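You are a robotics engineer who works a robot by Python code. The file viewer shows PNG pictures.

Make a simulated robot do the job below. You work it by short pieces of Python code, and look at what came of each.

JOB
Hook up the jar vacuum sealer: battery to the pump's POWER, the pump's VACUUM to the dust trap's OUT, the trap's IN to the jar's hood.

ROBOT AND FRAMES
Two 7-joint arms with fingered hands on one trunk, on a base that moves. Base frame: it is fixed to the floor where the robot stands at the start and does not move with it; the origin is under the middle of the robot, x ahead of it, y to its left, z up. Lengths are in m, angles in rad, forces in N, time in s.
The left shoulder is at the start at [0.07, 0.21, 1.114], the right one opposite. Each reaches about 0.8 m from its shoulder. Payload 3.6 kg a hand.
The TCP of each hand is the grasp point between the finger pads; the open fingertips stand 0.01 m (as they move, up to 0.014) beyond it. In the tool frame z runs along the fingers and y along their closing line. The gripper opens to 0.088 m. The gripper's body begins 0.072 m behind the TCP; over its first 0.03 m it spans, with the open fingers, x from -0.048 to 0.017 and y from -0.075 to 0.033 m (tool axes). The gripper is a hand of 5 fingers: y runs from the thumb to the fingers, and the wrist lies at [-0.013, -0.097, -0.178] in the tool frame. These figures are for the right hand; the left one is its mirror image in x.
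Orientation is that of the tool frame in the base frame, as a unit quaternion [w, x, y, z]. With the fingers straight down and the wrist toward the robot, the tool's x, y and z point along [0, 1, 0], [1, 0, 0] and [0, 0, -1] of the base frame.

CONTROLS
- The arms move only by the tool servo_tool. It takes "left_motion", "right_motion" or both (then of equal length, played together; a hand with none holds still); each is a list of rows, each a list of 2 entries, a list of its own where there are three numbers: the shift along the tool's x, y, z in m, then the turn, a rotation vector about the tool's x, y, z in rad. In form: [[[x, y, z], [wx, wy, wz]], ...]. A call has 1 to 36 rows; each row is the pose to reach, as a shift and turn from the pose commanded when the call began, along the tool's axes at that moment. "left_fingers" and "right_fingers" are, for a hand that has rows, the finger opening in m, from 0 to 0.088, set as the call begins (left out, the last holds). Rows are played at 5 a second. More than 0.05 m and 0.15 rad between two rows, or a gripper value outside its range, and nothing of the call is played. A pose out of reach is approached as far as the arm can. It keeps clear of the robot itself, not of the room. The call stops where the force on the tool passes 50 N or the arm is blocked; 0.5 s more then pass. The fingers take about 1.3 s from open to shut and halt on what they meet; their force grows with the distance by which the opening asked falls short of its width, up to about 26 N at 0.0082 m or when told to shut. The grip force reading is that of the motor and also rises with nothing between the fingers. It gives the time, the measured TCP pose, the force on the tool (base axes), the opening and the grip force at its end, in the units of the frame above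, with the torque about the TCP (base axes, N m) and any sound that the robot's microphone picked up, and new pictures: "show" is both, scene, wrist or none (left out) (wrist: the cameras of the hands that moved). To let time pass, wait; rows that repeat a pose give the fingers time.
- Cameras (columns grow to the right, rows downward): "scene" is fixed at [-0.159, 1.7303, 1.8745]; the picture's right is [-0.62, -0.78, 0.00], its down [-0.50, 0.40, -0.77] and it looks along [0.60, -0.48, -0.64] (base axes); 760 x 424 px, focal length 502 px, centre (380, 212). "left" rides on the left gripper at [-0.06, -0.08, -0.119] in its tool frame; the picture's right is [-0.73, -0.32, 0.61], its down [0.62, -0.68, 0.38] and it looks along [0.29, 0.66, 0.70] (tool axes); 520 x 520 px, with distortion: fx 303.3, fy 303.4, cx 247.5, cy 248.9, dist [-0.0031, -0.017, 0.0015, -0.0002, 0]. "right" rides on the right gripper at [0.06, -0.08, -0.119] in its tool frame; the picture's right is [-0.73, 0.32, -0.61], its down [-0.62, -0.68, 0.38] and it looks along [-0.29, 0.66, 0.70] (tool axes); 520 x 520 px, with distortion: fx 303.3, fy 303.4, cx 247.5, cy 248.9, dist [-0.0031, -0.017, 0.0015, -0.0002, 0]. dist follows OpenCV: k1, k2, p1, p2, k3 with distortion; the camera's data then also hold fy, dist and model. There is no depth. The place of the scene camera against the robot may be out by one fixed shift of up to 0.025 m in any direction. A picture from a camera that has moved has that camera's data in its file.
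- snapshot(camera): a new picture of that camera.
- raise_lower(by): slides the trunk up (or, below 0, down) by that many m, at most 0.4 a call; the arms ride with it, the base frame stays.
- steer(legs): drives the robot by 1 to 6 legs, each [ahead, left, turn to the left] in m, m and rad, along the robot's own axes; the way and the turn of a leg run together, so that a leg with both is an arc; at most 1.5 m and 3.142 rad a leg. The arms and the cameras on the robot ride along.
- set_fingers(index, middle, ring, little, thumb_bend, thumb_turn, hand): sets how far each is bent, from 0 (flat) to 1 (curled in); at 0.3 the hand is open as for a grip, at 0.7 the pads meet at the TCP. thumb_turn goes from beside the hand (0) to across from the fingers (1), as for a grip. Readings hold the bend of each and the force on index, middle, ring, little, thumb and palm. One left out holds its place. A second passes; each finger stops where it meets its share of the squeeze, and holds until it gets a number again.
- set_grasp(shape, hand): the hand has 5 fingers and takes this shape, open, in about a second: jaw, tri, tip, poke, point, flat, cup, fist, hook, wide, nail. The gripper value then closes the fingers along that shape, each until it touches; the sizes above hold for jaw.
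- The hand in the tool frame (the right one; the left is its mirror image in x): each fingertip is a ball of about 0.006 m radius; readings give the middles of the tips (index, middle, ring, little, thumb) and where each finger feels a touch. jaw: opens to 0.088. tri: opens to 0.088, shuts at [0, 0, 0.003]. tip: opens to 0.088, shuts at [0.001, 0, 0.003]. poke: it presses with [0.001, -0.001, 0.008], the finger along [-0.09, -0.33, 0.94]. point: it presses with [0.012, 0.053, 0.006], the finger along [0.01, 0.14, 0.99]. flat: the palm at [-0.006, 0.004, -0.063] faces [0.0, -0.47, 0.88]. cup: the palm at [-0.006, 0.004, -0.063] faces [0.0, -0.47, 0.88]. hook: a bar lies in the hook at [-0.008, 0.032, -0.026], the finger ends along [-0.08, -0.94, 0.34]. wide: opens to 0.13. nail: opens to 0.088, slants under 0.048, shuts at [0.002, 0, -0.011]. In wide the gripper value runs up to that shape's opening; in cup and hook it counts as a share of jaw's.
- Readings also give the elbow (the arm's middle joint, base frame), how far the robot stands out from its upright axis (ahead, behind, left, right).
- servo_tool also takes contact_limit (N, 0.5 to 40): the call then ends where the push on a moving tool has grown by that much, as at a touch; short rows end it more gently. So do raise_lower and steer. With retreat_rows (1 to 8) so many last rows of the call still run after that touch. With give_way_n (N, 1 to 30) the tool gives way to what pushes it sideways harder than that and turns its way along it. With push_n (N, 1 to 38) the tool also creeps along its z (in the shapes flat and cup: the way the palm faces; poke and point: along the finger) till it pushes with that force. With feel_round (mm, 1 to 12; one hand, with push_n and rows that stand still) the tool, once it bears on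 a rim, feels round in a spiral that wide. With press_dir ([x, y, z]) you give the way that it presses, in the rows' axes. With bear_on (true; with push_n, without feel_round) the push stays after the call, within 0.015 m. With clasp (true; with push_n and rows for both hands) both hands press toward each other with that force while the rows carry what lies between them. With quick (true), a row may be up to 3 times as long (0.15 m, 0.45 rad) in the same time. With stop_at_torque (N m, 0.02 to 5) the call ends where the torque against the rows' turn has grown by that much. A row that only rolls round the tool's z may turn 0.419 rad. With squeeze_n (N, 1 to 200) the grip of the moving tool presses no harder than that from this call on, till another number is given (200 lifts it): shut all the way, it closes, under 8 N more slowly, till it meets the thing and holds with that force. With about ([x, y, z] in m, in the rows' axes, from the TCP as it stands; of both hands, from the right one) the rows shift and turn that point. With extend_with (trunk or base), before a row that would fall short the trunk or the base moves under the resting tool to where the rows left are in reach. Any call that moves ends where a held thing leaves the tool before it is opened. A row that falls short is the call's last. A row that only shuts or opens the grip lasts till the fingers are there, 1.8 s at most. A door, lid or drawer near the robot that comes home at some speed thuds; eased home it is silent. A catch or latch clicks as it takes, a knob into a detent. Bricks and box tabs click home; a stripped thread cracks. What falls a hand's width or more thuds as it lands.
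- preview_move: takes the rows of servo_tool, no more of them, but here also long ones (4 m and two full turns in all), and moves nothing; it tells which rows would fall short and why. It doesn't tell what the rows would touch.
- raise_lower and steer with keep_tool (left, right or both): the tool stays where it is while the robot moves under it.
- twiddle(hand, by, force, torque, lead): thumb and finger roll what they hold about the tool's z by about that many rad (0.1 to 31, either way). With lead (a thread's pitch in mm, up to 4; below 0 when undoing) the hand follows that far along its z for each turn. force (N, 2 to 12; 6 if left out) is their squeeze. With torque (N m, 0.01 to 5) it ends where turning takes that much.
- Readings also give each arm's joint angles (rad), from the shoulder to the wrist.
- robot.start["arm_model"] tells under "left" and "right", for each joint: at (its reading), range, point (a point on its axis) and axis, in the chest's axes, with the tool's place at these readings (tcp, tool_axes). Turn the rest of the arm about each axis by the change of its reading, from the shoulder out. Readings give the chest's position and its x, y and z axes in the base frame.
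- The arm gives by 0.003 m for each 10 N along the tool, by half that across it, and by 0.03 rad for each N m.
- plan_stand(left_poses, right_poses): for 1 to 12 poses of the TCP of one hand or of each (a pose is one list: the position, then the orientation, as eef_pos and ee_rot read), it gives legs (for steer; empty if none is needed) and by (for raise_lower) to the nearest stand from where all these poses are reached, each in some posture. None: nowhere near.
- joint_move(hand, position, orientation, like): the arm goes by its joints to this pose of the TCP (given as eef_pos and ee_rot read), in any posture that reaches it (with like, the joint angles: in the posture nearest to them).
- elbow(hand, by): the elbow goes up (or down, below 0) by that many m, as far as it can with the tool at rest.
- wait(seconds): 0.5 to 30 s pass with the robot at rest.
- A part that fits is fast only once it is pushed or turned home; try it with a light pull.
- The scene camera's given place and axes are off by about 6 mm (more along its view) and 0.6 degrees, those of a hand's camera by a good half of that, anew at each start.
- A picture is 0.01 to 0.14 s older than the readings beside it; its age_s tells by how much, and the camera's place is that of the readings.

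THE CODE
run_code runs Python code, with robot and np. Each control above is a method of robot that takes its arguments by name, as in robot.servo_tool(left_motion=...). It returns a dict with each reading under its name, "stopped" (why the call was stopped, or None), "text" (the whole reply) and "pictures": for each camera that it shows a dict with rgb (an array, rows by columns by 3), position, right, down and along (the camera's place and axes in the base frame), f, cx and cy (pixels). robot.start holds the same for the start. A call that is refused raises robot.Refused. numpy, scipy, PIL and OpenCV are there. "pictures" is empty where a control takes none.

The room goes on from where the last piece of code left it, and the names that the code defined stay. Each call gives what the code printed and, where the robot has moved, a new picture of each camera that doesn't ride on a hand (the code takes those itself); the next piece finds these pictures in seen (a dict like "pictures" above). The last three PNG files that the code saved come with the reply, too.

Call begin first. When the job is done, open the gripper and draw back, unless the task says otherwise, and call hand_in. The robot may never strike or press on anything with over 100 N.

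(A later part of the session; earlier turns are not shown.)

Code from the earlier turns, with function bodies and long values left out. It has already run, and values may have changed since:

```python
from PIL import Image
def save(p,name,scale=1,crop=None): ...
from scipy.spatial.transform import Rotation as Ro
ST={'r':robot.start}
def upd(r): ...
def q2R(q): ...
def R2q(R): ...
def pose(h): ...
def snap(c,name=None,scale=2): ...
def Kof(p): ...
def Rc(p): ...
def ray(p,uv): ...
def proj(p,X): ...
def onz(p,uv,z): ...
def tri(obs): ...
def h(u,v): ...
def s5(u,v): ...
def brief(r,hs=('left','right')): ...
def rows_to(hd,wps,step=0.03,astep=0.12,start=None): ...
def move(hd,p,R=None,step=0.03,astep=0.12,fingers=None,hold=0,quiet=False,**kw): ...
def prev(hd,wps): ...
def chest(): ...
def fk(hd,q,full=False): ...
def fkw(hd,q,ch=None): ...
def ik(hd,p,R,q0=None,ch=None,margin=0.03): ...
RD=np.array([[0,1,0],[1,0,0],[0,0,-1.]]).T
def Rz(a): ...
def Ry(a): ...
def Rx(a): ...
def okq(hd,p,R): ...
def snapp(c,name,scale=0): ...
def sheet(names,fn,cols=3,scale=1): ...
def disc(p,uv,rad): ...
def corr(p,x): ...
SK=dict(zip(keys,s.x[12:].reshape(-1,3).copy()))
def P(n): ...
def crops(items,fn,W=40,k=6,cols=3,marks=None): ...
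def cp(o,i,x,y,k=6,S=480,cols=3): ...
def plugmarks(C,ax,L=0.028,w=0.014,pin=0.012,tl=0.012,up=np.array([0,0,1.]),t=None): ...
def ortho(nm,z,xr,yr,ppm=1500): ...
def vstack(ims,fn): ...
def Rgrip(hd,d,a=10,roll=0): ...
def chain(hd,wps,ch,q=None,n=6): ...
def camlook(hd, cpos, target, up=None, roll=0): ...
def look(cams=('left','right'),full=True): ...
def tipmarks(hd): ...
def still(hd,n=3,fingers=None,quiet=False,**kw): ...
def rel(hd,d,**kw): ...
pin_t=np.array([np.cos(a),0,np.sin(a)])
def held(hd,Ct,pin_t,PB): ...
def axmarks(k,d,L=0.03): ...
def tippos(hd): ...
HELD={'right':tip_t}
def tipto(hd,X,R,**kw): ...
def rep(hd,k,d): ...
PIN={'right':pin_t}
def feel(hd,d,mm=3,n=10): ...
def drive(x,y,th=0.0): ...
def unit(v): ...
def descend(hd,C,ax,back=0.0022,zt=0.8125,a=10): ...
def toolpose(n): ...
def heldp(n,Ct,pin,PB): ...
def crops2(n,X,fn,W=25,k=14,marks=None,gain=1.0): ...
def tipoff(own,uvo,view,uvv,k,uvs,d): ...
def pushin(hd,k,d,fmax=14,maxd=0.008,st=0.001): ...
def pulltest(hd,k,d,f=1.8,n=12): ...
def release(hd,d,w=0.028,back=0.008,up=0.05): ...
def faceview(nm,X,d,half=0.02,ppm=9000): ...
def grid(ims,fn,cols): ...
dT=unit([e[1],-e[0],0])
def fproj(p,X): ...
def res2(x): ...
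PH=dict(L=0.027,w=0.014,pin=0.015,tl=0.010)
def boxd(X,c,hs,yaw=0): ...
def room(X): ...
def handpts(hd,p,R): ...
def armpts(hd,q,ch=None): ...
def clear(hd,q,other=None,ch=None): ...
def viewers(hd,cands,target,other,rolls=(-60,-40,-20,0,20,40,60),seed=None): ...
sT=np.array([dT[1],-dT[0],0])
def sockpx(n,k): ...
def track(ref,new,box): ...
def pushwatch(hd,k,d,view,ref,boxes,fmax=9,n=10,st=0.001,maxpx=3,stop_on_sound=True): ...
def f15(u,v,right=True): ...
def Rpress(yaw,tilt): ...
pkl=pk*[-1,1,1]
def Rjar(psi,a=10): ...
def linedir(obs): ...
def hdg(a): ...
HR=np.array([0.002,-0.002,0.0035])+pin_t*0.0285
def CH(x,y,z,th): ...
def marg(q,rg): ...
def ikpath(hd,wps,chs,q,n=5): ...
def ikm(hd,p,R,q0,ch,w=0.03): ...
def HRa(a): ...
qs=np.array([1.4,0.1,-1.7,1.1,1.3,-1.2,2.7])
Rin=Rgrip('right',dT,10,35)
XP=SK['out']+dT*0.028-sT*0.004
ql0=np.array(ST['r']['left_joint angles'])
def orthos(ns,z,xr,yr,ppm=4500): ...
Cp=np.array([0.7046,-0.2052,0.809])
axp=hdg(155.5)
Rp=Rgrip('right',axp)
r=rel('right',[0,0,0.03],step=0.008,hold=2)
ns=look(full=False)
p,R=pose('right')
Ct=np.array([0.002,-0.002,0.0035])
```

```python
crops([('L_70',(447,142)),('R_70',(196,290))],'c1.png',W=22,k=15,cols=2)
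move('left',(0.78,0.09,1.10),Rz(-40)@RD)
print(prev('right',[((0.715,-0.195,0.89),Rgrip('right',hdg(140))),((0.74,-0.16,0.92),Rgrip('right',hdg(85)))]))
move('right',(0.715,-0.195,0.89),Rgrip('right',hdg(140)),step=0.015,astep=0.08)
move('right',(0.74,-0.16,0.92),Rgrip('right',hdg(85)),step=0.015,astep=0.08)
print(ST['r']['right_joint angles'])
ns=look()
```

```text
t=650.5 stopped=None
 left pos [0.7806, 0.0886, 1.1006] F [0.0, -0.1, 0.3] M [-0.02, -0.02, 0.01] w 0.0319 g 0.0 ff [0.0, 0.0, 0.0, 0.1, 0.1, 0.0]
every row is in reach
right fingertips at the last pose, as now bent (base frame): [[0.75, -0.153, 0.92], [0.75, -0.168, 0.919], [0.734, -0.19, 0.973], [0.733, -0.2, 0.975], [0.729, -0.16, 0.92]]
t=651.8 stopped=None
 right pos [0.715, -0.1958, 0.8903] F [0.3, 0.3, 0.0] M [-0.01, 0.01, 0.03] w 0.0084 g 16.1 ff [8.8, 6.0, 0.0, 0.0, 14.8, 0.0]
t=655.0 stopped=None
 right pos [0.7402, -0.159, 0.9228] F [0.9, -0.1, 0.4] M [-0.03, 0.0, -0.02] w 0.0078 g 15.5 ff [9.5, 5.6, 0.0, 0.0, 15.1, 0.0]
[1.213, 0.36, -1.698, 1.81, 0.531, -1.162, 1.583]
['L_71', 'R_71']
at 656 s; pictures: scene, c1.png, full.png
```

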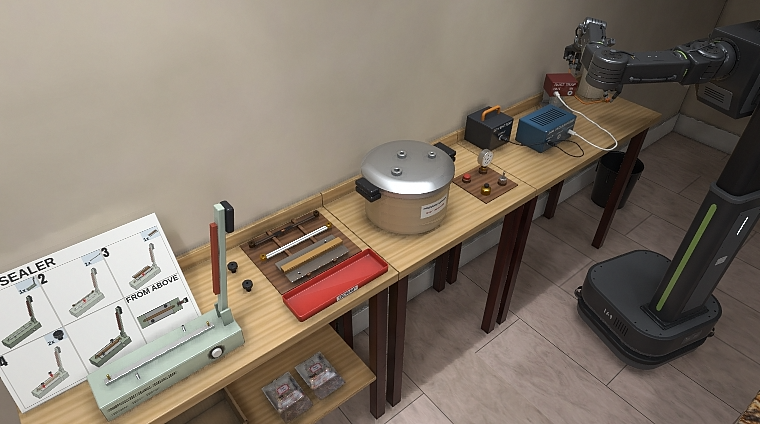

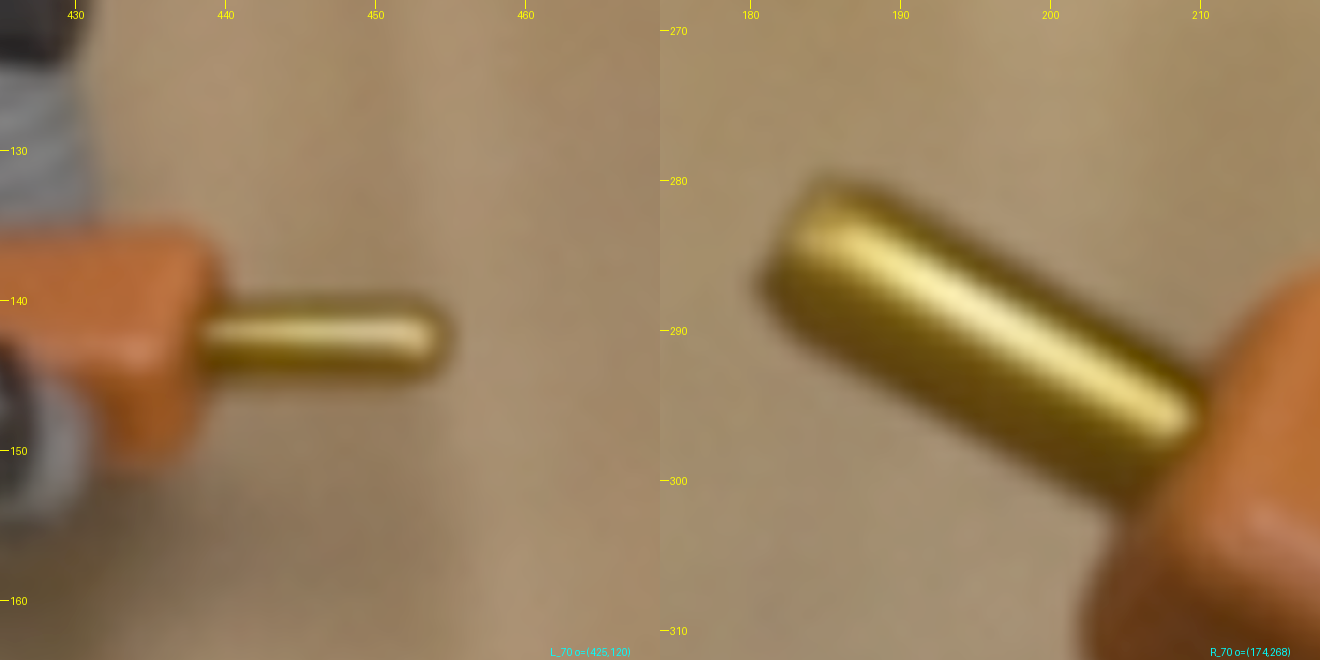

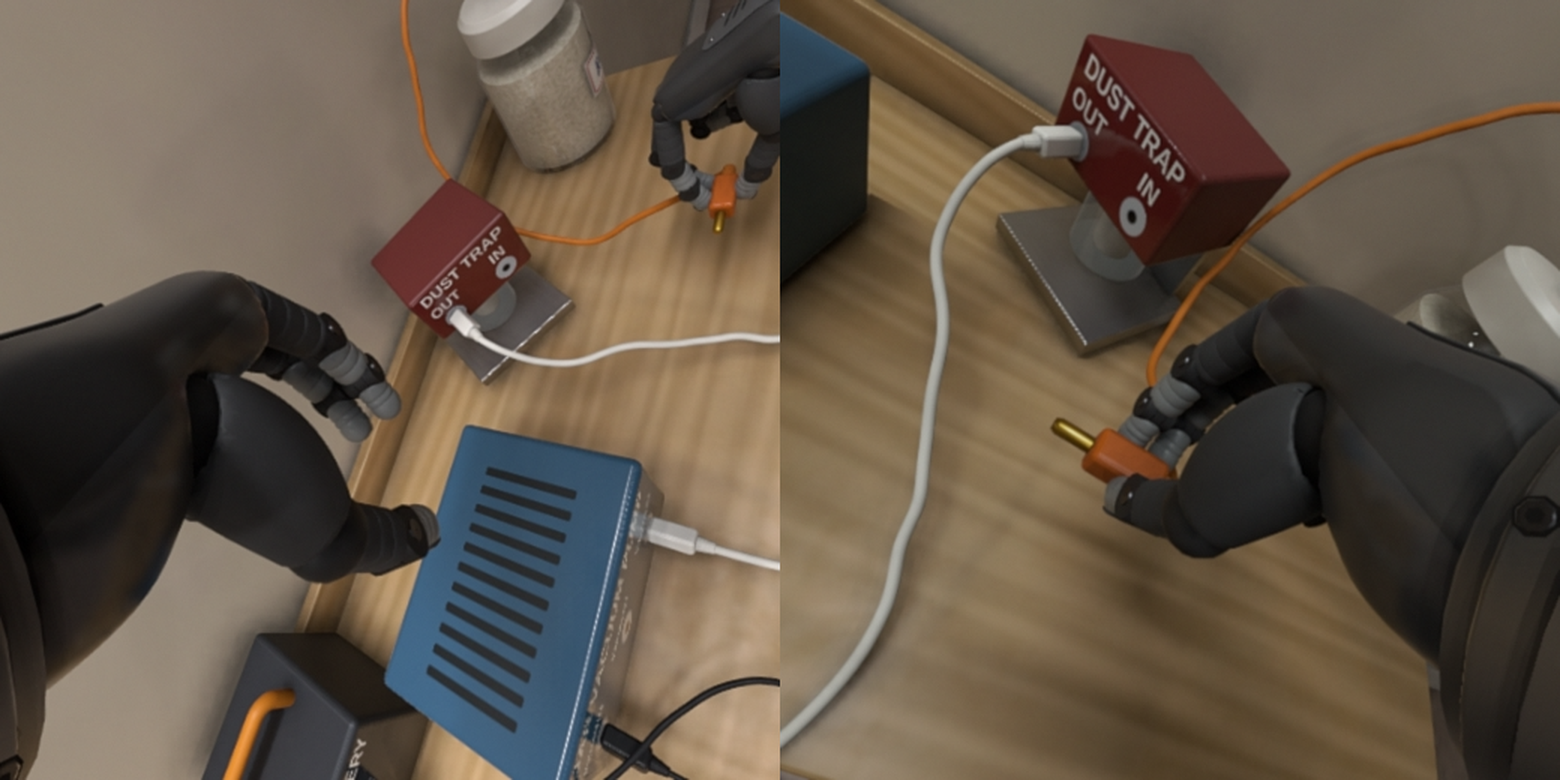

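```python
p70,R70=toolpose('R_70')
X,e=tri([(P('R_70'),(183.5,283.7)),(P('L_70'),(454,142.6))]);print('tip',R70.T@(X-p70),e)
dd=linedir([('R_70',(183.5,283.7),(208.5,297.7)),('L_70',(454,142.6),(438.5,142.3))]);dd=R70.T@dd;dd*=np.sign(dd[0]);print('pin',dd)
HELD['right']=R70.T@(X-p70);PIN['right']=dd
for st in [(0.285,0.21,1.255,-24),(0.29,0.22,1.24,-24),(0.30,0.22,1.255,-26)]:
    c1=CH(*st)
    q1,e1,m1=ikm('right',SK['in']-dT*0.04-Rin@HR,Rin,qs,c1);q2,e2,m2=ikm('right',SK['in']+dT*0.022-Rin@HR,Rin,q1,c1)
    Rl=Rpress(-65,35);q3,e3,m3=ikm('left',XP-Rl@pkl,Rl,ql0,c1)
    print(st,np.round(q1,2),np.round(q2,2),np.round(q3,2),round(e1+e2+e3,4))
def drivek(x,y,th,keep):
    bx,by,bt=ST['r']['robot x, y, heading'];c,s_=np.cos(bt),np.sin(bt);dx,dy=x-bx,y-by
    legs=[[float(c*dx+s_*dy),float(-s_*dx+c*dy),0.0]]
    if abs(th-bt)>0.02: legs.append([0,0,float(th-bt)])
    r=upd(robot.steer(legs=legs,keep_tool=keep));brief(r);print(r['robot x, y, heading'],r['right_joint angles']);return r
r=drivek(0.27,0.10,np.radians(-24),'right')
```

```text
tip [ 0.0299 -0.0025  0.0104] [array([-0.5, -0.2]), array([-0.3, -0. ])]
pin [ 0.9783 -0.033   0.2047]
(0.285, 0.21, 1.255, -24) [ 1.56  0.13 -2.16  1.04  1.72 -1.03  2.77] [ 1.36 -0.14 -2.11  0.24  1.9  -1.16  2.27] [ 1.25  0.27 -1.71  0.83  0.37  0.13  1.08] 0.0004
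(0.29, 0.22, 1.24, -24) [ 1.56  0.19 -2.09  1.1   1.66 -1.08  2.78] [ 1.47 -0.04 -2.18  0.49  1.95 -1.12  2.36] [ 1.29  0.27 -1.75  0.88  0.54  0.09  0.96] 0.0001
(0.3, 0.22, 1.255, -26) [ 1.49  0.18 -2.01  1.09  1.57 -1.11  2.78] [ 1.42 -0.07 -2.13  0.45  1.88 -1.12  2.35] [ 1.21  0.35 -1.63  0.97  0.61  0.03  0.77] 0.0001
t=661.7 stopped=None
 left pos [0.8123, 0.1887, 1.1005] F [0.9, 0.0, -0.1] M [0.02, -0.01, 0.0] w 0.0319 g 0.1 ff [0.1, 0.1, 0.0, 0.1, 0.0, 0.0]
 right pos [0.741, -0.1579, 0.9215] F [0.3, 0.1, -0.1] M [0.04, 0.02, -0.02] w 0.0081 g 16.0 ff [9.5, 5.4, 0.0, 0.0, 15.0, 0.0]
[0.2705, 0.1004, -0.422] [1.309, 0.618, -1.752, 1.742, 0.756, -0.796, 1.203]
at 662 s; pictures: scene
```

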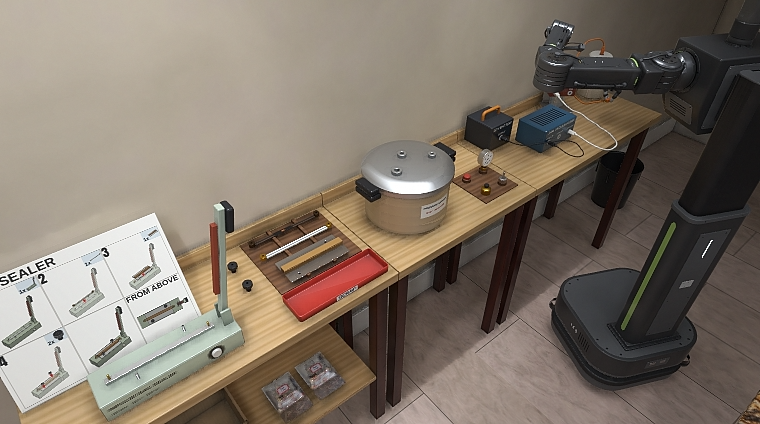

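```python
r=drivek(0.292,0.218,np.radians(-24.2),'right')
def Ralign(hd,R,d):
    a=R@PIN[hd];v=np.cross(a,d);return Ro.from_rotvec(unit(v)*np.arcsin(np.linalg.norm(v))).as_matrix()@R
RinA=Ralign('right',Rin,dT)
W=[((0.77,-0.13,0.935),Rgrip('right',hdg(45),10,8)),((0.80,-0.10,0.935),Rgrip('right',hdg(5),10,22)),(SK['in']-dT*0.035+[0,0,0.012]-RinA@HELD['right'],RinA)]
print(prev('right',W))
print(prev('right',W+[(SK['in']+dT*0.022-RinA@HELD['right'],RinA)]))
print(W[-1][0],ST['r']['chest position'])
```

```text
t=665.0 stopped=None
 left pos [0.8363, 0.3071, 1.1008] F [-0.3, -0.3, -0.2] M [0.03, 0.02, 0.01] w 0.0319 g 0.1 ff [0.0, 0.0, 0.0, 0.1, 0.0, 0.0]
 right pos [0.7427, -0.1585, 0.9223] F [0.0, -0.7, -0.6] M [0.01, 0.03, -0.04] w 0.0082 g 16.0 ff [9.6, 5.3, 0.0, 0.1, 14.9, 0.0]
[0.2941, 0.2221, -0.424] [1.377, 0.843, -1.822, 1.658, 1.038, -0.576, 0.84]
every row is in reach
right fingertips at the last pose, as now bent (base frame): [[0.835, -0.089, 0.912], [0.823, -0.081, 0.91], [0.793, -0.083, 0.962], [0.783, -0.077, 0.963], [0.838, -0.071, 0.923]]
every row is in reach
right fingertips at the last pose, as now bent (base frame): [[0.882, -0.121, 0.9], [0.87, -0.113, 0.898], [0.84, -0.115, 0.95], [0.83, -0.109, 0.951], [0.886, -0.103, 0.911]]
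[ 0.8332 -0.0814  0.918 ] [0.296, 0.2217, 1.2591]
at 665 s; pictures: scene
```

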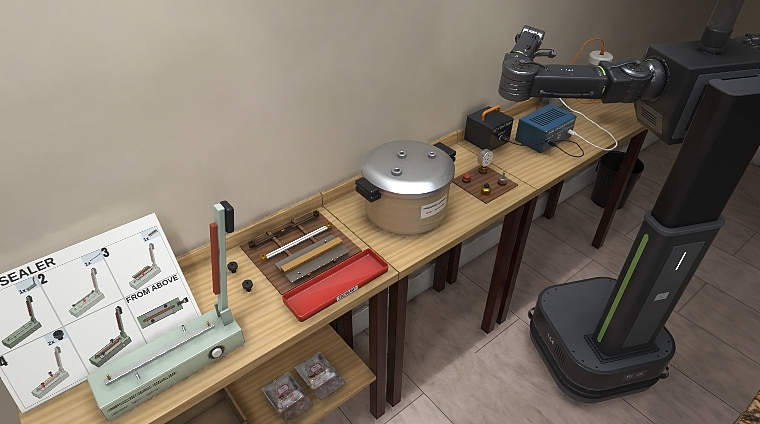

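```python
for p,R in W:
    r=move('right',p,R,step=0.015,astep=0.08,hold=1);print(r['right_joint angles'])
rep('right','in',dT)
ns=look()
```

```text
t=667.4 stopped=None
 right pos [0.7695, -0.1304, 0.935] F [0.6, 0.6, 0.3] M [-0.03, 0.0, 0.0] w 0.0079 g 16.4 ff [8.4, 6.3, 0.0, 0.0, 14.6, 0.1]
[1.339, 0.634, -1.684, 1.634, 0.84, -1.141, 1.642]
t=670.0 stopped=None
 right pos [0.8004, -0.0996, 0.9347] F [0.2, -1.0, 0.5] M [-0.04, 0.02, 0.03] w 0.0079 g 15.4 ff [8.0, 7.3, 0.0, 0.0, 15.1, 0.0]
[1.499, 0.372, -1.887, 1.349, 1.251, -1.234, 2.243]
t=672.8 stopped=None
 right pos [0.8317, -0.0805, 0.9189] F [0.5, 0.0, -0.4] M [-0.01, -0.02, -0.01] w 0.0079 g 15.0 ff [8.0, 7.2, 0.1, 0.1, 15.1, 0.0]
[1.442, 0.255, -1.843, 1.133, 1.428, -1.222, 2.836]
  depth -0.0368 lateral [-0.     -0.      0.0127] axis [ 0.8265 -0.563  -0.0052] meanF None
['L_72', 'R_72']
at 673 s; pictures: scene, full.png
```

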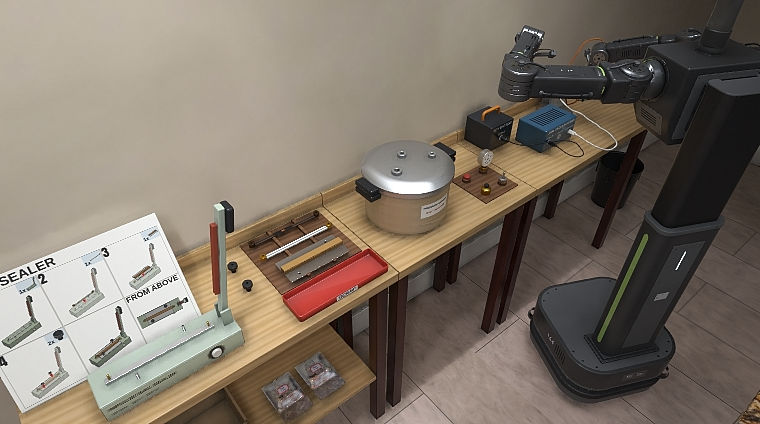

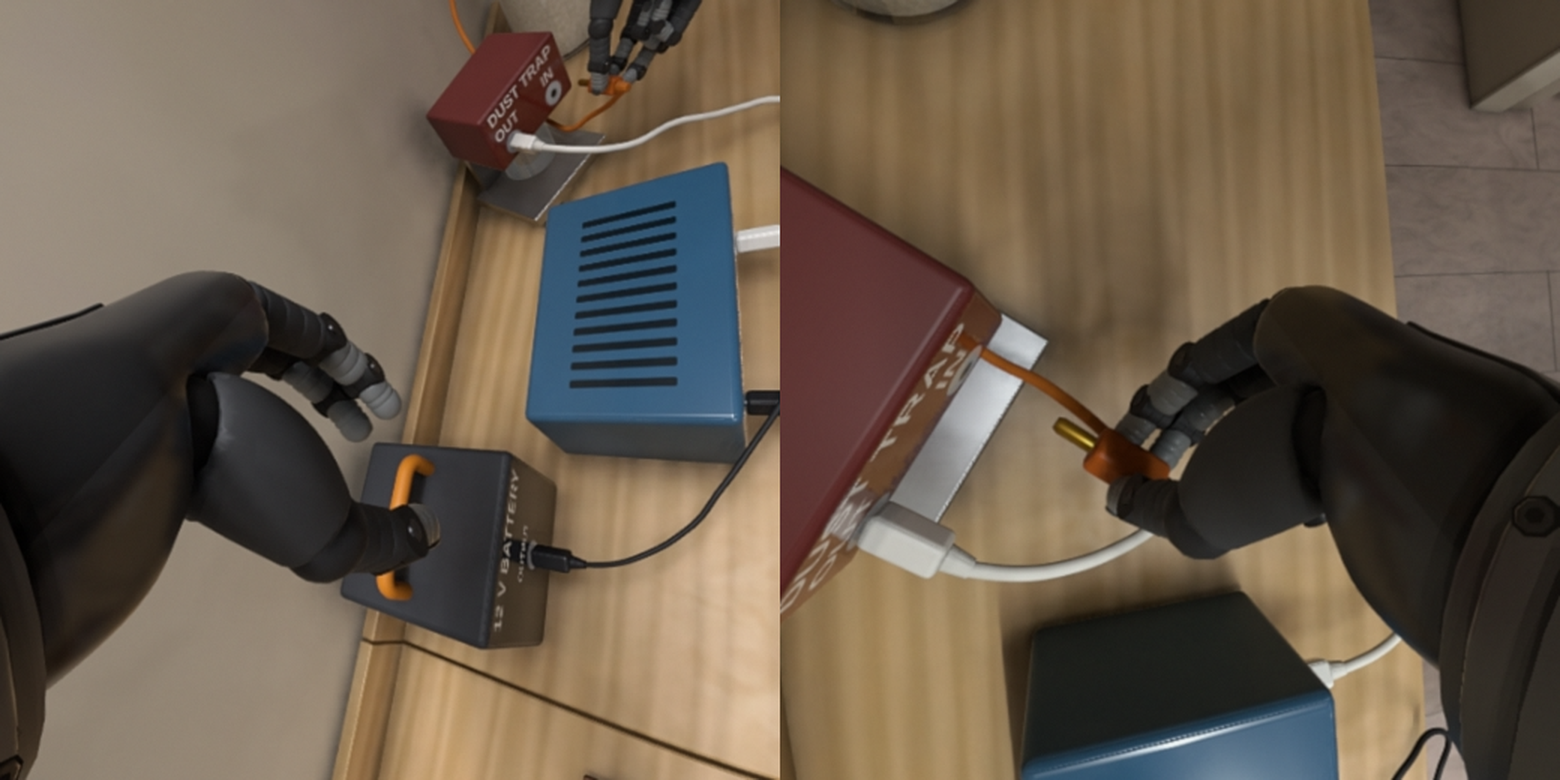

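```python
def camat(hd,p,R):
    n='L_72' if hd=='left' else 'R_72';c=dict(P(n));p0,R0=toolpose(n);M=R@R0.T
    c['position']=p+M@(np.array(c['position'])-p0)
    for k in ('right','down','along'): c[k]=M@np.array(c[k])
    return c
ch=chest();qr=np.array(ST['r']['right_joint angles']);qr2=ik('right',SK['in']+dT*0.02-RinA@HELD['right'],RinA,qr)[0]
for yaw,tilt in [(-50,35),(-65,35),(-80,38),(-65,45)]:
  Rl=Rpress(yaw,tilt)
  for off in ([0,0,0],[-0.03,0.07,0.0],[-0.05,0.12,0.02]):
    p=XP-Rl@pkl+off;q,e1,e2=ik('left',p,Rl);c=camat('left',p,Rl)
    print(yaw,tilt,off,'px',np.round(proj(c,SK['in'])),'cam rel',np.round([(c['position']-SK['in'])@v for v in (dT,sT,[0,0,1])],3),'e',round(e1,4),np.round(q,2),'clear',np.round([clear('left',q,armpts('right',qq))[1] for qq in (qr,qr2)],3),round(clear('left',q)[0],3))
```

```text
-50 35 [0, 0, 0] px [453. 308.] cam rel [-0.118 -0.044  0.106] e 0.0 [ 0.94  0.23 -1.1   1.05  0.12 -0.34  0.82] clear [0.011 0.039] -0.02
-50 35 [-0.03, 0.07, 0.0] px [423. 231.] cam rel [-0.182 -0.085  0.106] e 0.0 [ 0.77  0.47 -1.01  1.44  0.11 -0.45  0.8 ] clear [0.076 0.07 ] 0.017
-50 35 [-0.05, 0.12, 0.02] px [427. 218.] cam rel [-0.227 -0.115  0.126] e 0.0 [ 0.74  0.66 -1.04  1.69  0.1  -0.52  0.9 ] clear [0.1   0.101] 0.056
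-65 35 [0, 0, 0] px [434. 289.] cam rel [-0.118 -0.083  0.106] e 0.0 [ 1.32  0.25 -1.89  0.87  1.19  0.15  0.41] clear [0.049 0.049] -0.018
-65 35 [-0.03, 0.07, 0.0] px [387. 240.] cam rel [-0.182 -0.124  0.106] e 0.0 [ 1.    0.56 -1.32  1.31  0.94 -0.13  0.18] clear [0.079 0.067] 0.018
-65 35 [-0.05, 0.12, 0.02] px [382. 235.] cam rel [-0.227 -0.154  0.126] e 0.0 [ 0.92  0.74 -1.23  1.57  0.81 -0.2   0.31] clear [0.097 0.101] 0.056
-80 38 [0, 0, 0] px [415. 283.] cam rel [-0.11  -0.122  0.099] e 0.0 [ 1.3   0.04 -2.3   0.34  0.79  0.71  1.13] clear [0.075 0.048] -0.015
-80 38 [-0.03, 0.07, 0.0] px [359. 258.] cam rel [-0.174 -0.163  0.099] e 0.0 [ 0.89  0.45 -1.02  1.06  2.19 -0.51 -1.34] clear [0.076 0.066] 0.017
-80 38 [-0.05, 0.12, 0.02] px [350. 262.] cam rel [-0.219 -0.193  0.119] e 0.0 [ 0.78  0.63 -0.91  1.35  2.02 -0.5  -1.14] clear [0.096 0.103] 0.048
-65 45 [0, 0, 0] px [443. 298.] cam rel [-0.125 -0.087  0.082] e 0.0 [ 1.16  0.28 -1.66  0.85  1.07  0.28  0.3 ] clear [0.06  0.051] -0.019
-65 45 [-0.03, 0.07, 0.0] px [403. 258.] cam rel [-0.189 -0.128  0.082] e 0.0 [ 1.    0.57 -1.44  1.28  1.34  0.17 -0.17] clear [0.08  0.069] 0.022
-65 45 [-0.05, 0.12, 0.02] px [403. 258.] cam rel [-0.234 -0.158  0.102] e 0.0 [ 0.76  0.72 -1.1   1.54  1.05 -0.01 -0.05] clear [0.099 0.107] 0.041
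at 673 s; pictures: none, as the robot has not moved
```

```python
r=upd(robot.set_grasp(shape='poke',hand='left'))
Rl=Rpress(-72,40)
Wl=[((0.90,0.12,1.05),Rpress(-65,25)),(XP-Rl@pkl+[-0.01,0.025,0.035],Rl)]
print(prev('left',Wl+[(XP-Rl@pkl+[0,0,-0.008],Rl)]))
for p,R in Wl:
    r=move('left',p,R,step=0.02,astep=0.1,hold=1);print(r['left_joint angles'],r['left_elbow'])
r=tipto('right',SK['in']-dT*0.02,RinA,step=0.005,hold=2);rep('right','in',dT)
ns=look()
```

```text
every row is in reach
left fingertips at the last pose, as now bent (base frame): [[0.947, -0.079, 0.95], [0.947, -0.046, 0.978], [0.958, -0.037, 0.978], [0.968, -0.028, 0.981], [0.934, -0.056, 0.976]]
t=677.8 stopped=None
 left pos [0.8994, 0.1235, 1.0502] F [-0.6, -0.5, 0.4] M [-0.01, 0.0, -0.02] w 0.0000 g 0.1 ff [0.0, 0.0, 0.1, 0.1, 0.1, 0.0]
[1.466, 1.012, -1.723, 1.789, 1.196, -0.276, 0.297] [0.7137, 0.5299, 1.2377]
t=681.4 stopped=None
 left pos [0.9383, -0.0526, 0.9925] F [0.2, 0.4, 1.1] M [0.0, -0.02, -0.04] w 0.0000 g 0.1 ff [0.0, 0.0, 0.0, 0.0, 0.1, 0.0]
[1.407, 0.391, -1.976, 1.056, 1.121, 0.295, 0.485] [0.7442, 0.3486, 1.201]
t=683.6 stopped=None
 right pos [0.8457, -0.0898, 0.9055] F [0.5, -1.1, -0.3] M [-0.02, -0.02, 0.03] w 0.0079 g 15.0 ff [7.8, 7.3, 0.0, 0.0, 15.1, 0.0]
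  depth -0.0199 lateral [-0.     -0.     -0.0005] axis [ 0.8227 -0.5684  0.0013] meanF [0.03, -0.06, -0.18]
['L_73', 'R_73']
at 684 s; pictures: scene, full.png
```

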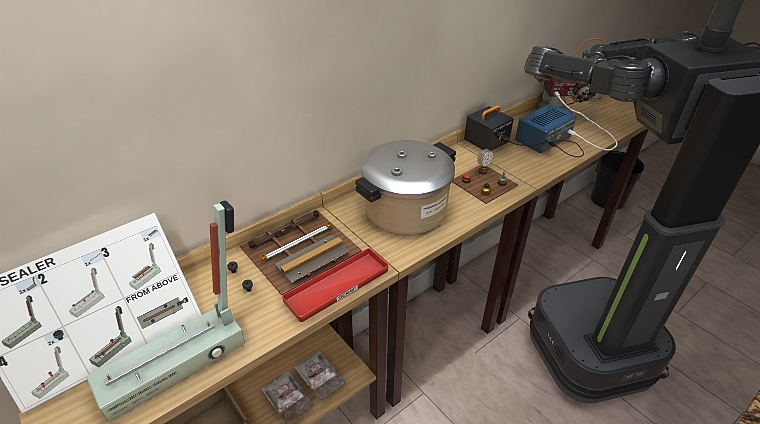

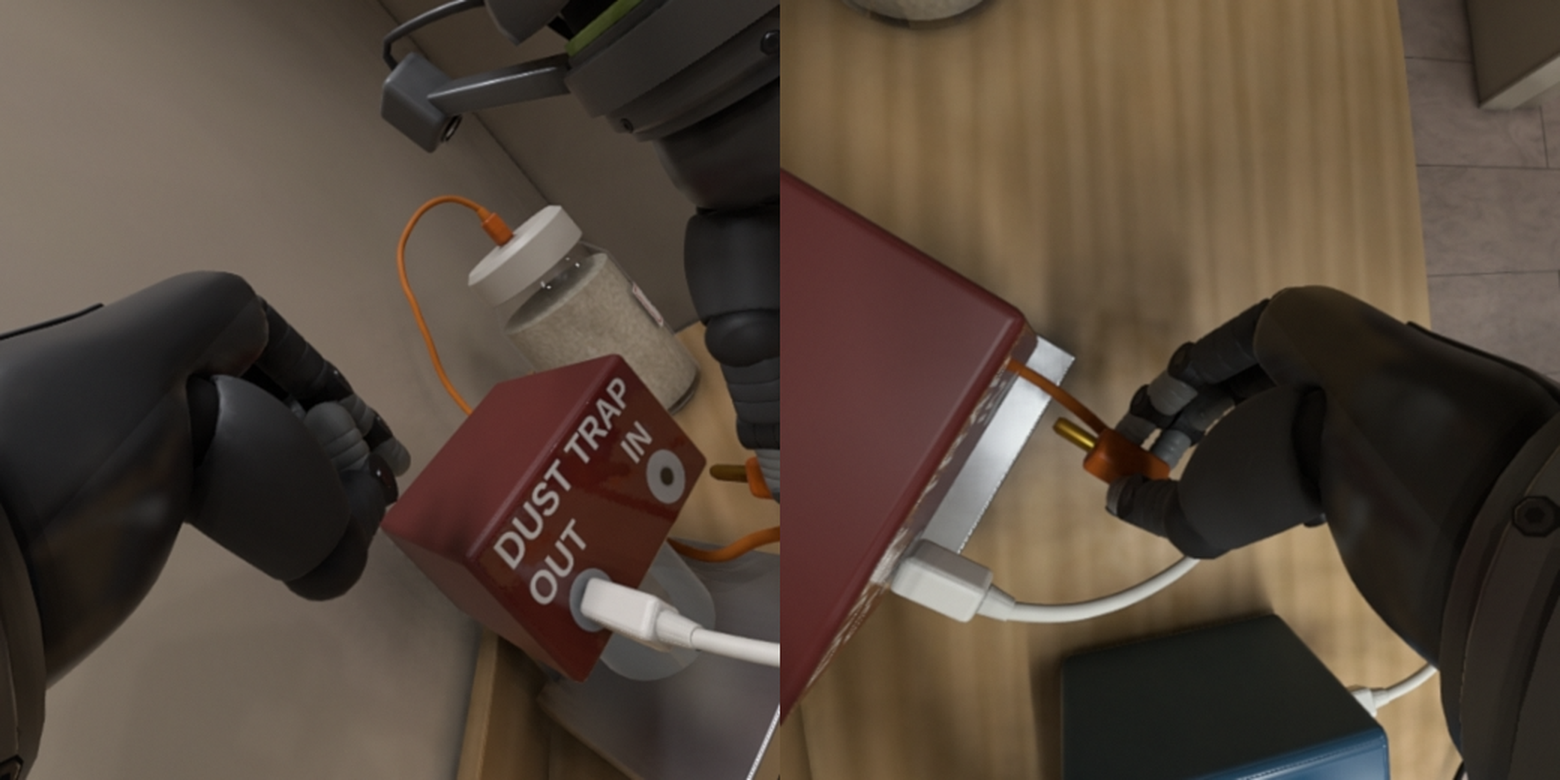

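```python
move('left',XP-Rl@pkl+[0,0,0.012],Rl,step=0.01,hold=2)
r=rel('left',[0,0,-0.02],step=0.003,contact_limit=3)
p,R=pose('left');print('tip',p+R@pkl,XP,r['left_joint angles'])
ns=look()
mk=[(SK['in'],'lime'),(np.array([SK['in'],SK['in']-dT*0.04]),'cyan'),(tippos('right'),'red')]
crops([(n,SK['in']-dT*0.01) for n in ns],'c1.png',W=45,k=8,cols=2,marks=mk)
print([np.round(proj(P(n),SK['in']),1) for n in ns],[np.round(proj(P(n),tippos('right')),1) for n in ns])
```

```text
t=685.8 stopped=None
 left pos [0.9491, -0.0735, 0.9707] F [0.5, -1.1, -0.3] M [-0.04, 0.02, 0.0] w 0.0000 g 0.1 ff [0.0, 0.0, 0.1, 0.0, 0.0, 0.0]
t=687.7 stopped=stopped in row 7 (left hand): the force on the tool changed by as much as was asked; the commanded pose now lies on the row's line, as far along as the tool got
 left pos [0.9494, -0.0741, 0.9555] F [0.4, -0.8, 3.1] M [0.03, -0.03, 0.0] w 0.0000 g 0.1 ff [2.8, 0.1, 0.0, 0.1, 0.0, 0.0]
tip [ 0.9498 -0.0786  0.9487] [ 0.9492 -0.0789  0.951 ] [1.34, 0.208, -2.086, 0.74, 1.044, 0.431, 0.681]
['L_74', 'R_74']
[array([430.1, 288.7]), array([146.9, 265.9])] [array([469.5, 286.9]), array([183.3, 285.1])]
at 688 s; pictures: scene, full.png, c1.png
```

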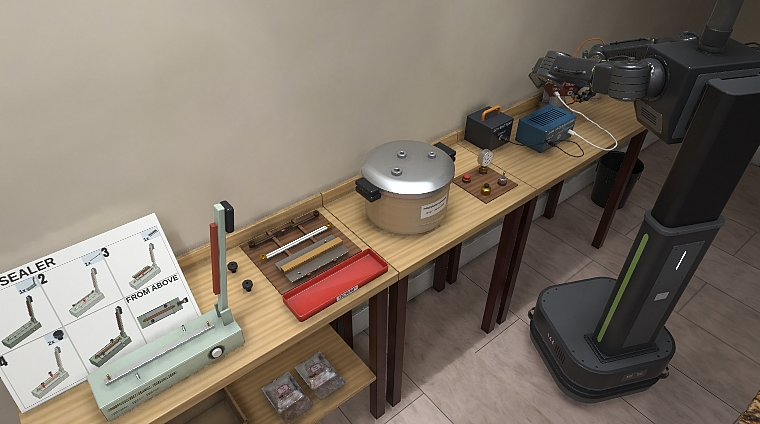

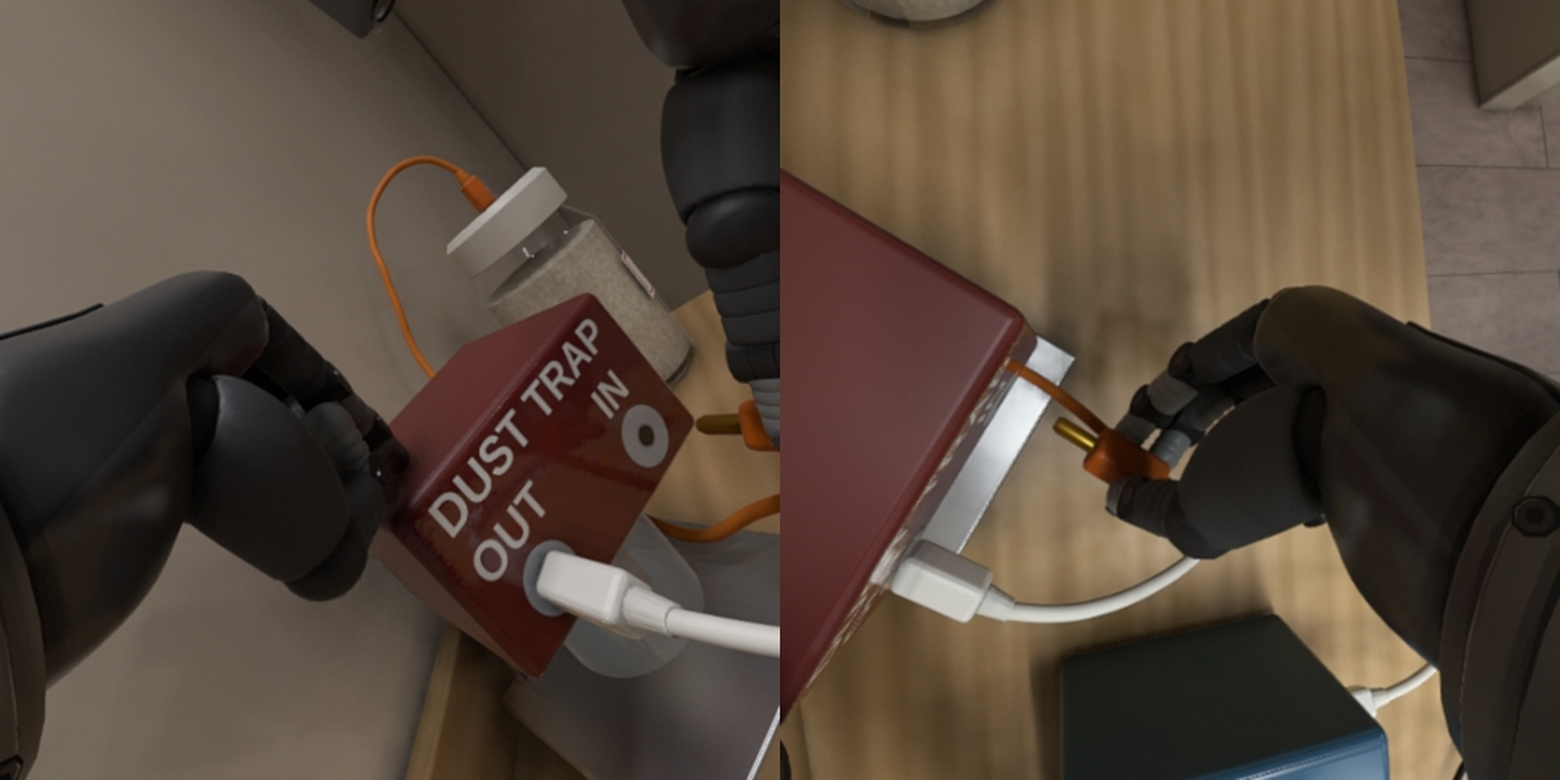

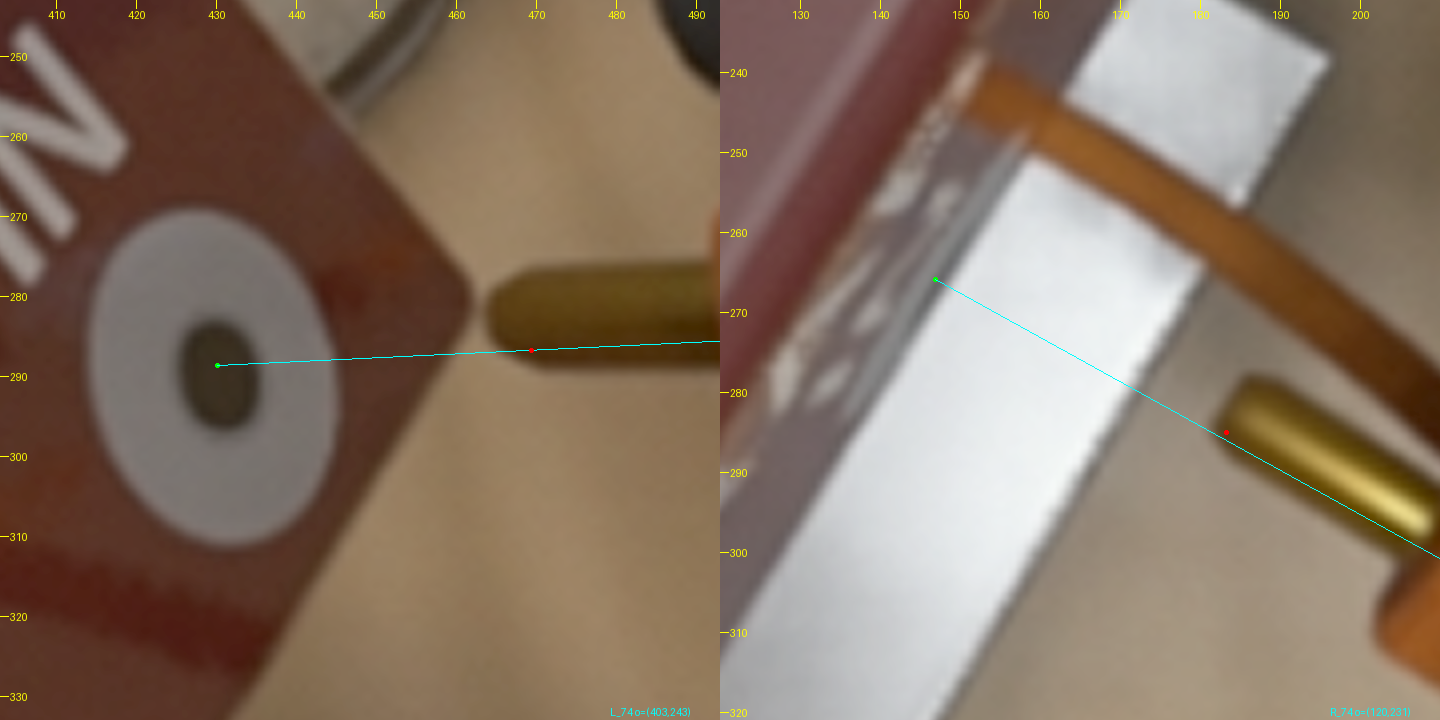

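```python
dep,lat=tipoff('R_74',(184.4,281.8),'L_74',(467,282.6),'in',(430.1,289.9),dT)
dd=linedir([('R_74',(184.4,281.8),(208.5,296.6)),('L_74',(467,282.6),(492,282.0))]);dd*=np.sign(dd@dT);print('pin',dd,dT,np.degrees(np.arccos(dd@dT)))
p,R=pose('left')
r=upd(robot.servo_tool(left_motion=[[[0,0,0],[0,0,0]]]*10,push_n=17,bear_on=True,press_dir=[float(v) for v in R.T@[0,0,-1]]));brief(r)
p74,R74=toolpose('R_74')
PIN['right']=unit(0.5*PIN['right']+0.5*(R74.T@dd))
RinA=Ralign('right',Rin,dT)
tp=tippos('right')
r=tipto('right',tp-lat+dT*(-0.006-dep),RinA,step=0.003,hold=3);rep('right','in',dT)
ns=look()
mk=[(SK['in'],'lime'),(np.array([SK['in'],SK['in']-dT*0.04]),'cyan'),(tippos('right'),'red')]
crops([(n,SK['in']-dT*0.008) for n in ns],'c1.png',W=40,k=9,cols=2,marks=mk)
print([np.round(proj(P(n),SK['in']),1) for n in ns],[np.round(proj(P(n),tippos('right')),1) for n in ns],ST['r']['left_mean force'])
```

```text
off [-0.0295  1.1854] res [array([-0.4,  0.1]), array([ 0.4, -0.2])] depth -0.0195 lat [-0.0012 -0.0018  0.0015] tip in tool [ 0.0306 -0.0032  0.0073]
pin [ 0.8002 -0.5997  0.0105] [ 0.8256 -0.5643  0.    ] 2.5697247185735517
t=690.6 stopped=None
 left pos [0.9482, -0.074, 0.955] F [1.0, -0.3, 18.7] M [-0.11, 0.03, 0.02] w 0.0000 g 0.1 ff [18.4, 0.0, 0.0, 0.0, 0.0, 0.0]
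 right pos [0.8443, -0.0906, 0.9058] F [0.0, -0.5, 0.0] M [0.01, 0.04, 0.0] w 0.0079 g 15.5 ff [8.0, 7.3, 0.0, 0.0, 15.1, 0.1]
t=692.5 stopped=None
 right pos [0.8563, -0.0979, 0.906] F [0.5, 0.4, -0.1] M [0.02, -0.01, 0.0] w 0.0079 g 15.5 ff [7.9, 7.3, 0.0, 0.0, 15.1, 0.1]
  depth -0.0067 lateral [-0.0001 -0.0001  0.    ] axis [ 0.8228 -0.5683  0.0055] meanF [-0.06, -0.16, -0.4]
['L_75', 'R_75']
[array([429.3, 286.9]), array([173.8, 275.5])] [array([442.3, 287.3]), array([185.8, 283.1])] [0.84, -1.04, 17.38]
at 693 s; pictures: scene, full.png, c1.png
```

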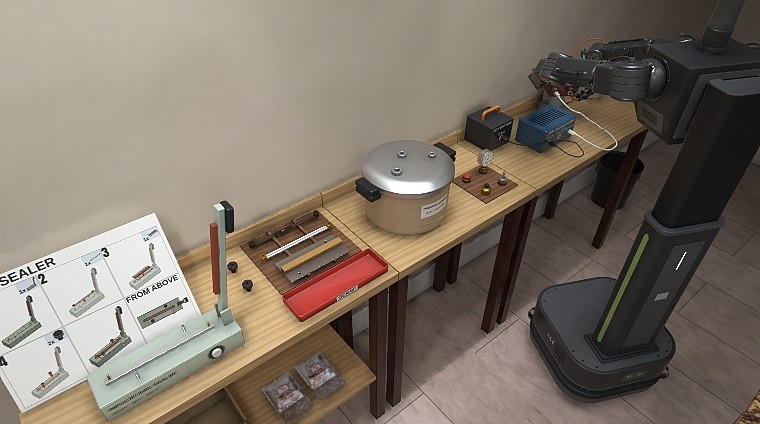

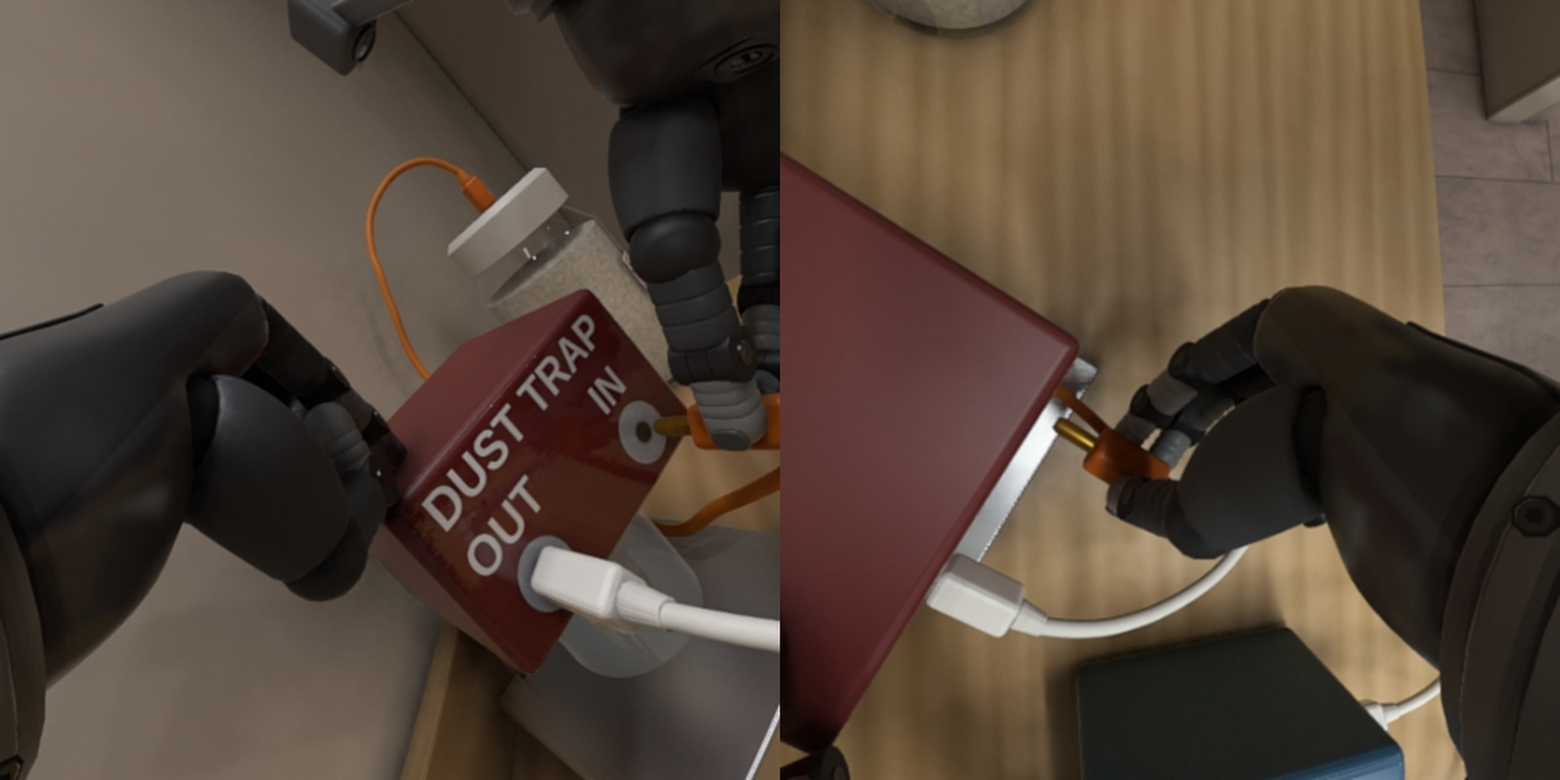

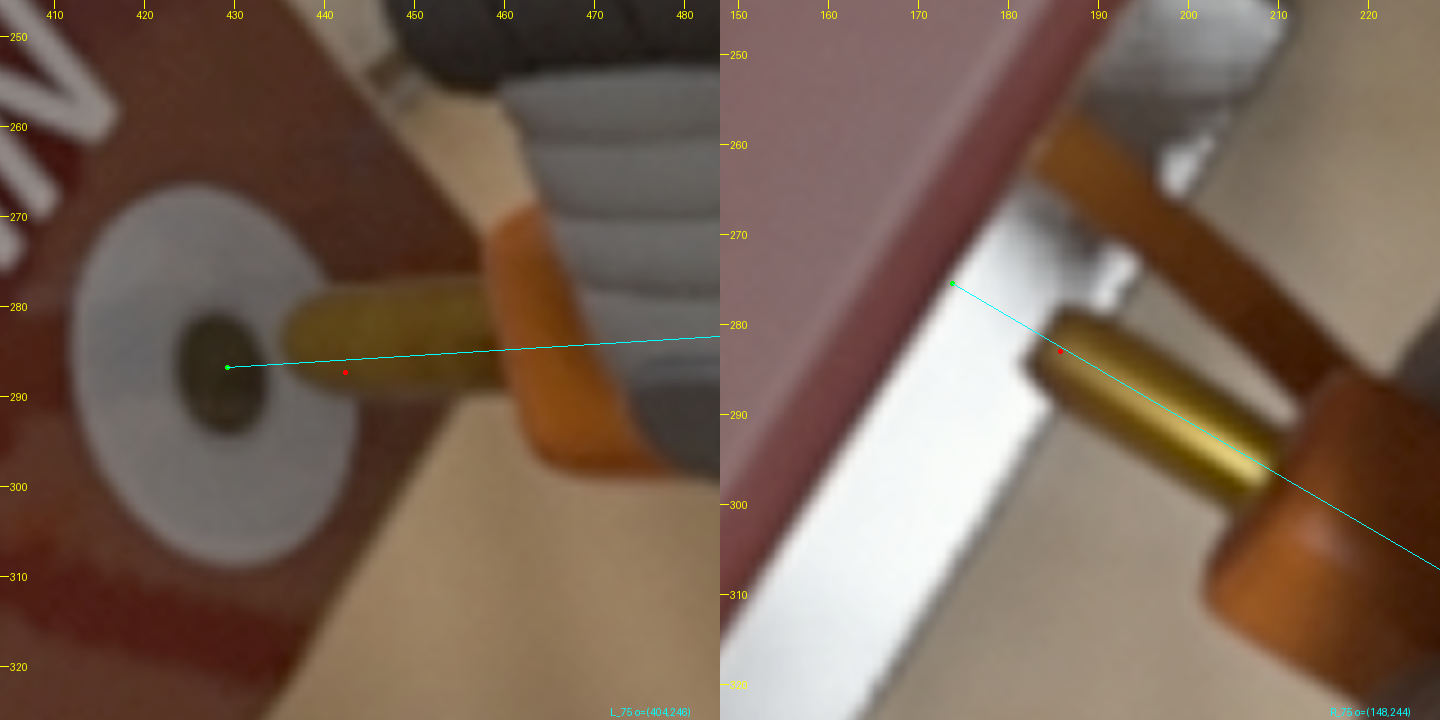

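```python
dep,lat=tipoff('R_75',(184.5,281.9),'L_75',(438.5,283.7),'in',(428.4,287.6),dT)
p75,R75=toolpose('R_75');HELD['right']=R75.T@(SK['in']+dT*dep+lat-p75);print(HELD['right'])
r=tipto('right',SK['in']-dT*0.0025,RinA,step=0.002,hold=3,contact_limit=3);rep('right','in',dT)
ns=look(full=False)
mk=[(SK['in'],'lime'),(np.array([SK['in'],SK['in']-dT*0.04]),'cyan'),(tippos('right'),'red')]
crops([(n,SK['in']-dT*0.008) for n in ns],'c1.png',W=40,k=9,cols=2,marks=mk)
```

```text
off [-0.8527  0.736 ] res [array([ 0.6, -0.2]), array([-0.6,  0.3])] depth -0.0063 lat [-0.0002 -0.0003  0.0016] tip in tool [ 0.0302 -0.003   0.007 ]
[ 0.0302 -0.003   0.007 ]
t=695.2 stopped=None
 right pos [0.8627, -0.0971, 0.8995] F [0.5, 0.5, -0.2] M [0.01, 0.02, -0.03] w 0.0079 g 15.7 ff [7.9, 7.2, 0.0, 0.0, 15.1, 0.0]
  depth -0.0022 lateral [ 0.0015  0.0022 -0.0033] axis [ 0.8237 -0.5669  0.0075] meanF [-0.01, -0.03, -0.14]
['L_76', 'R_76']
at 696 s; pictures: scene, c1.png
```

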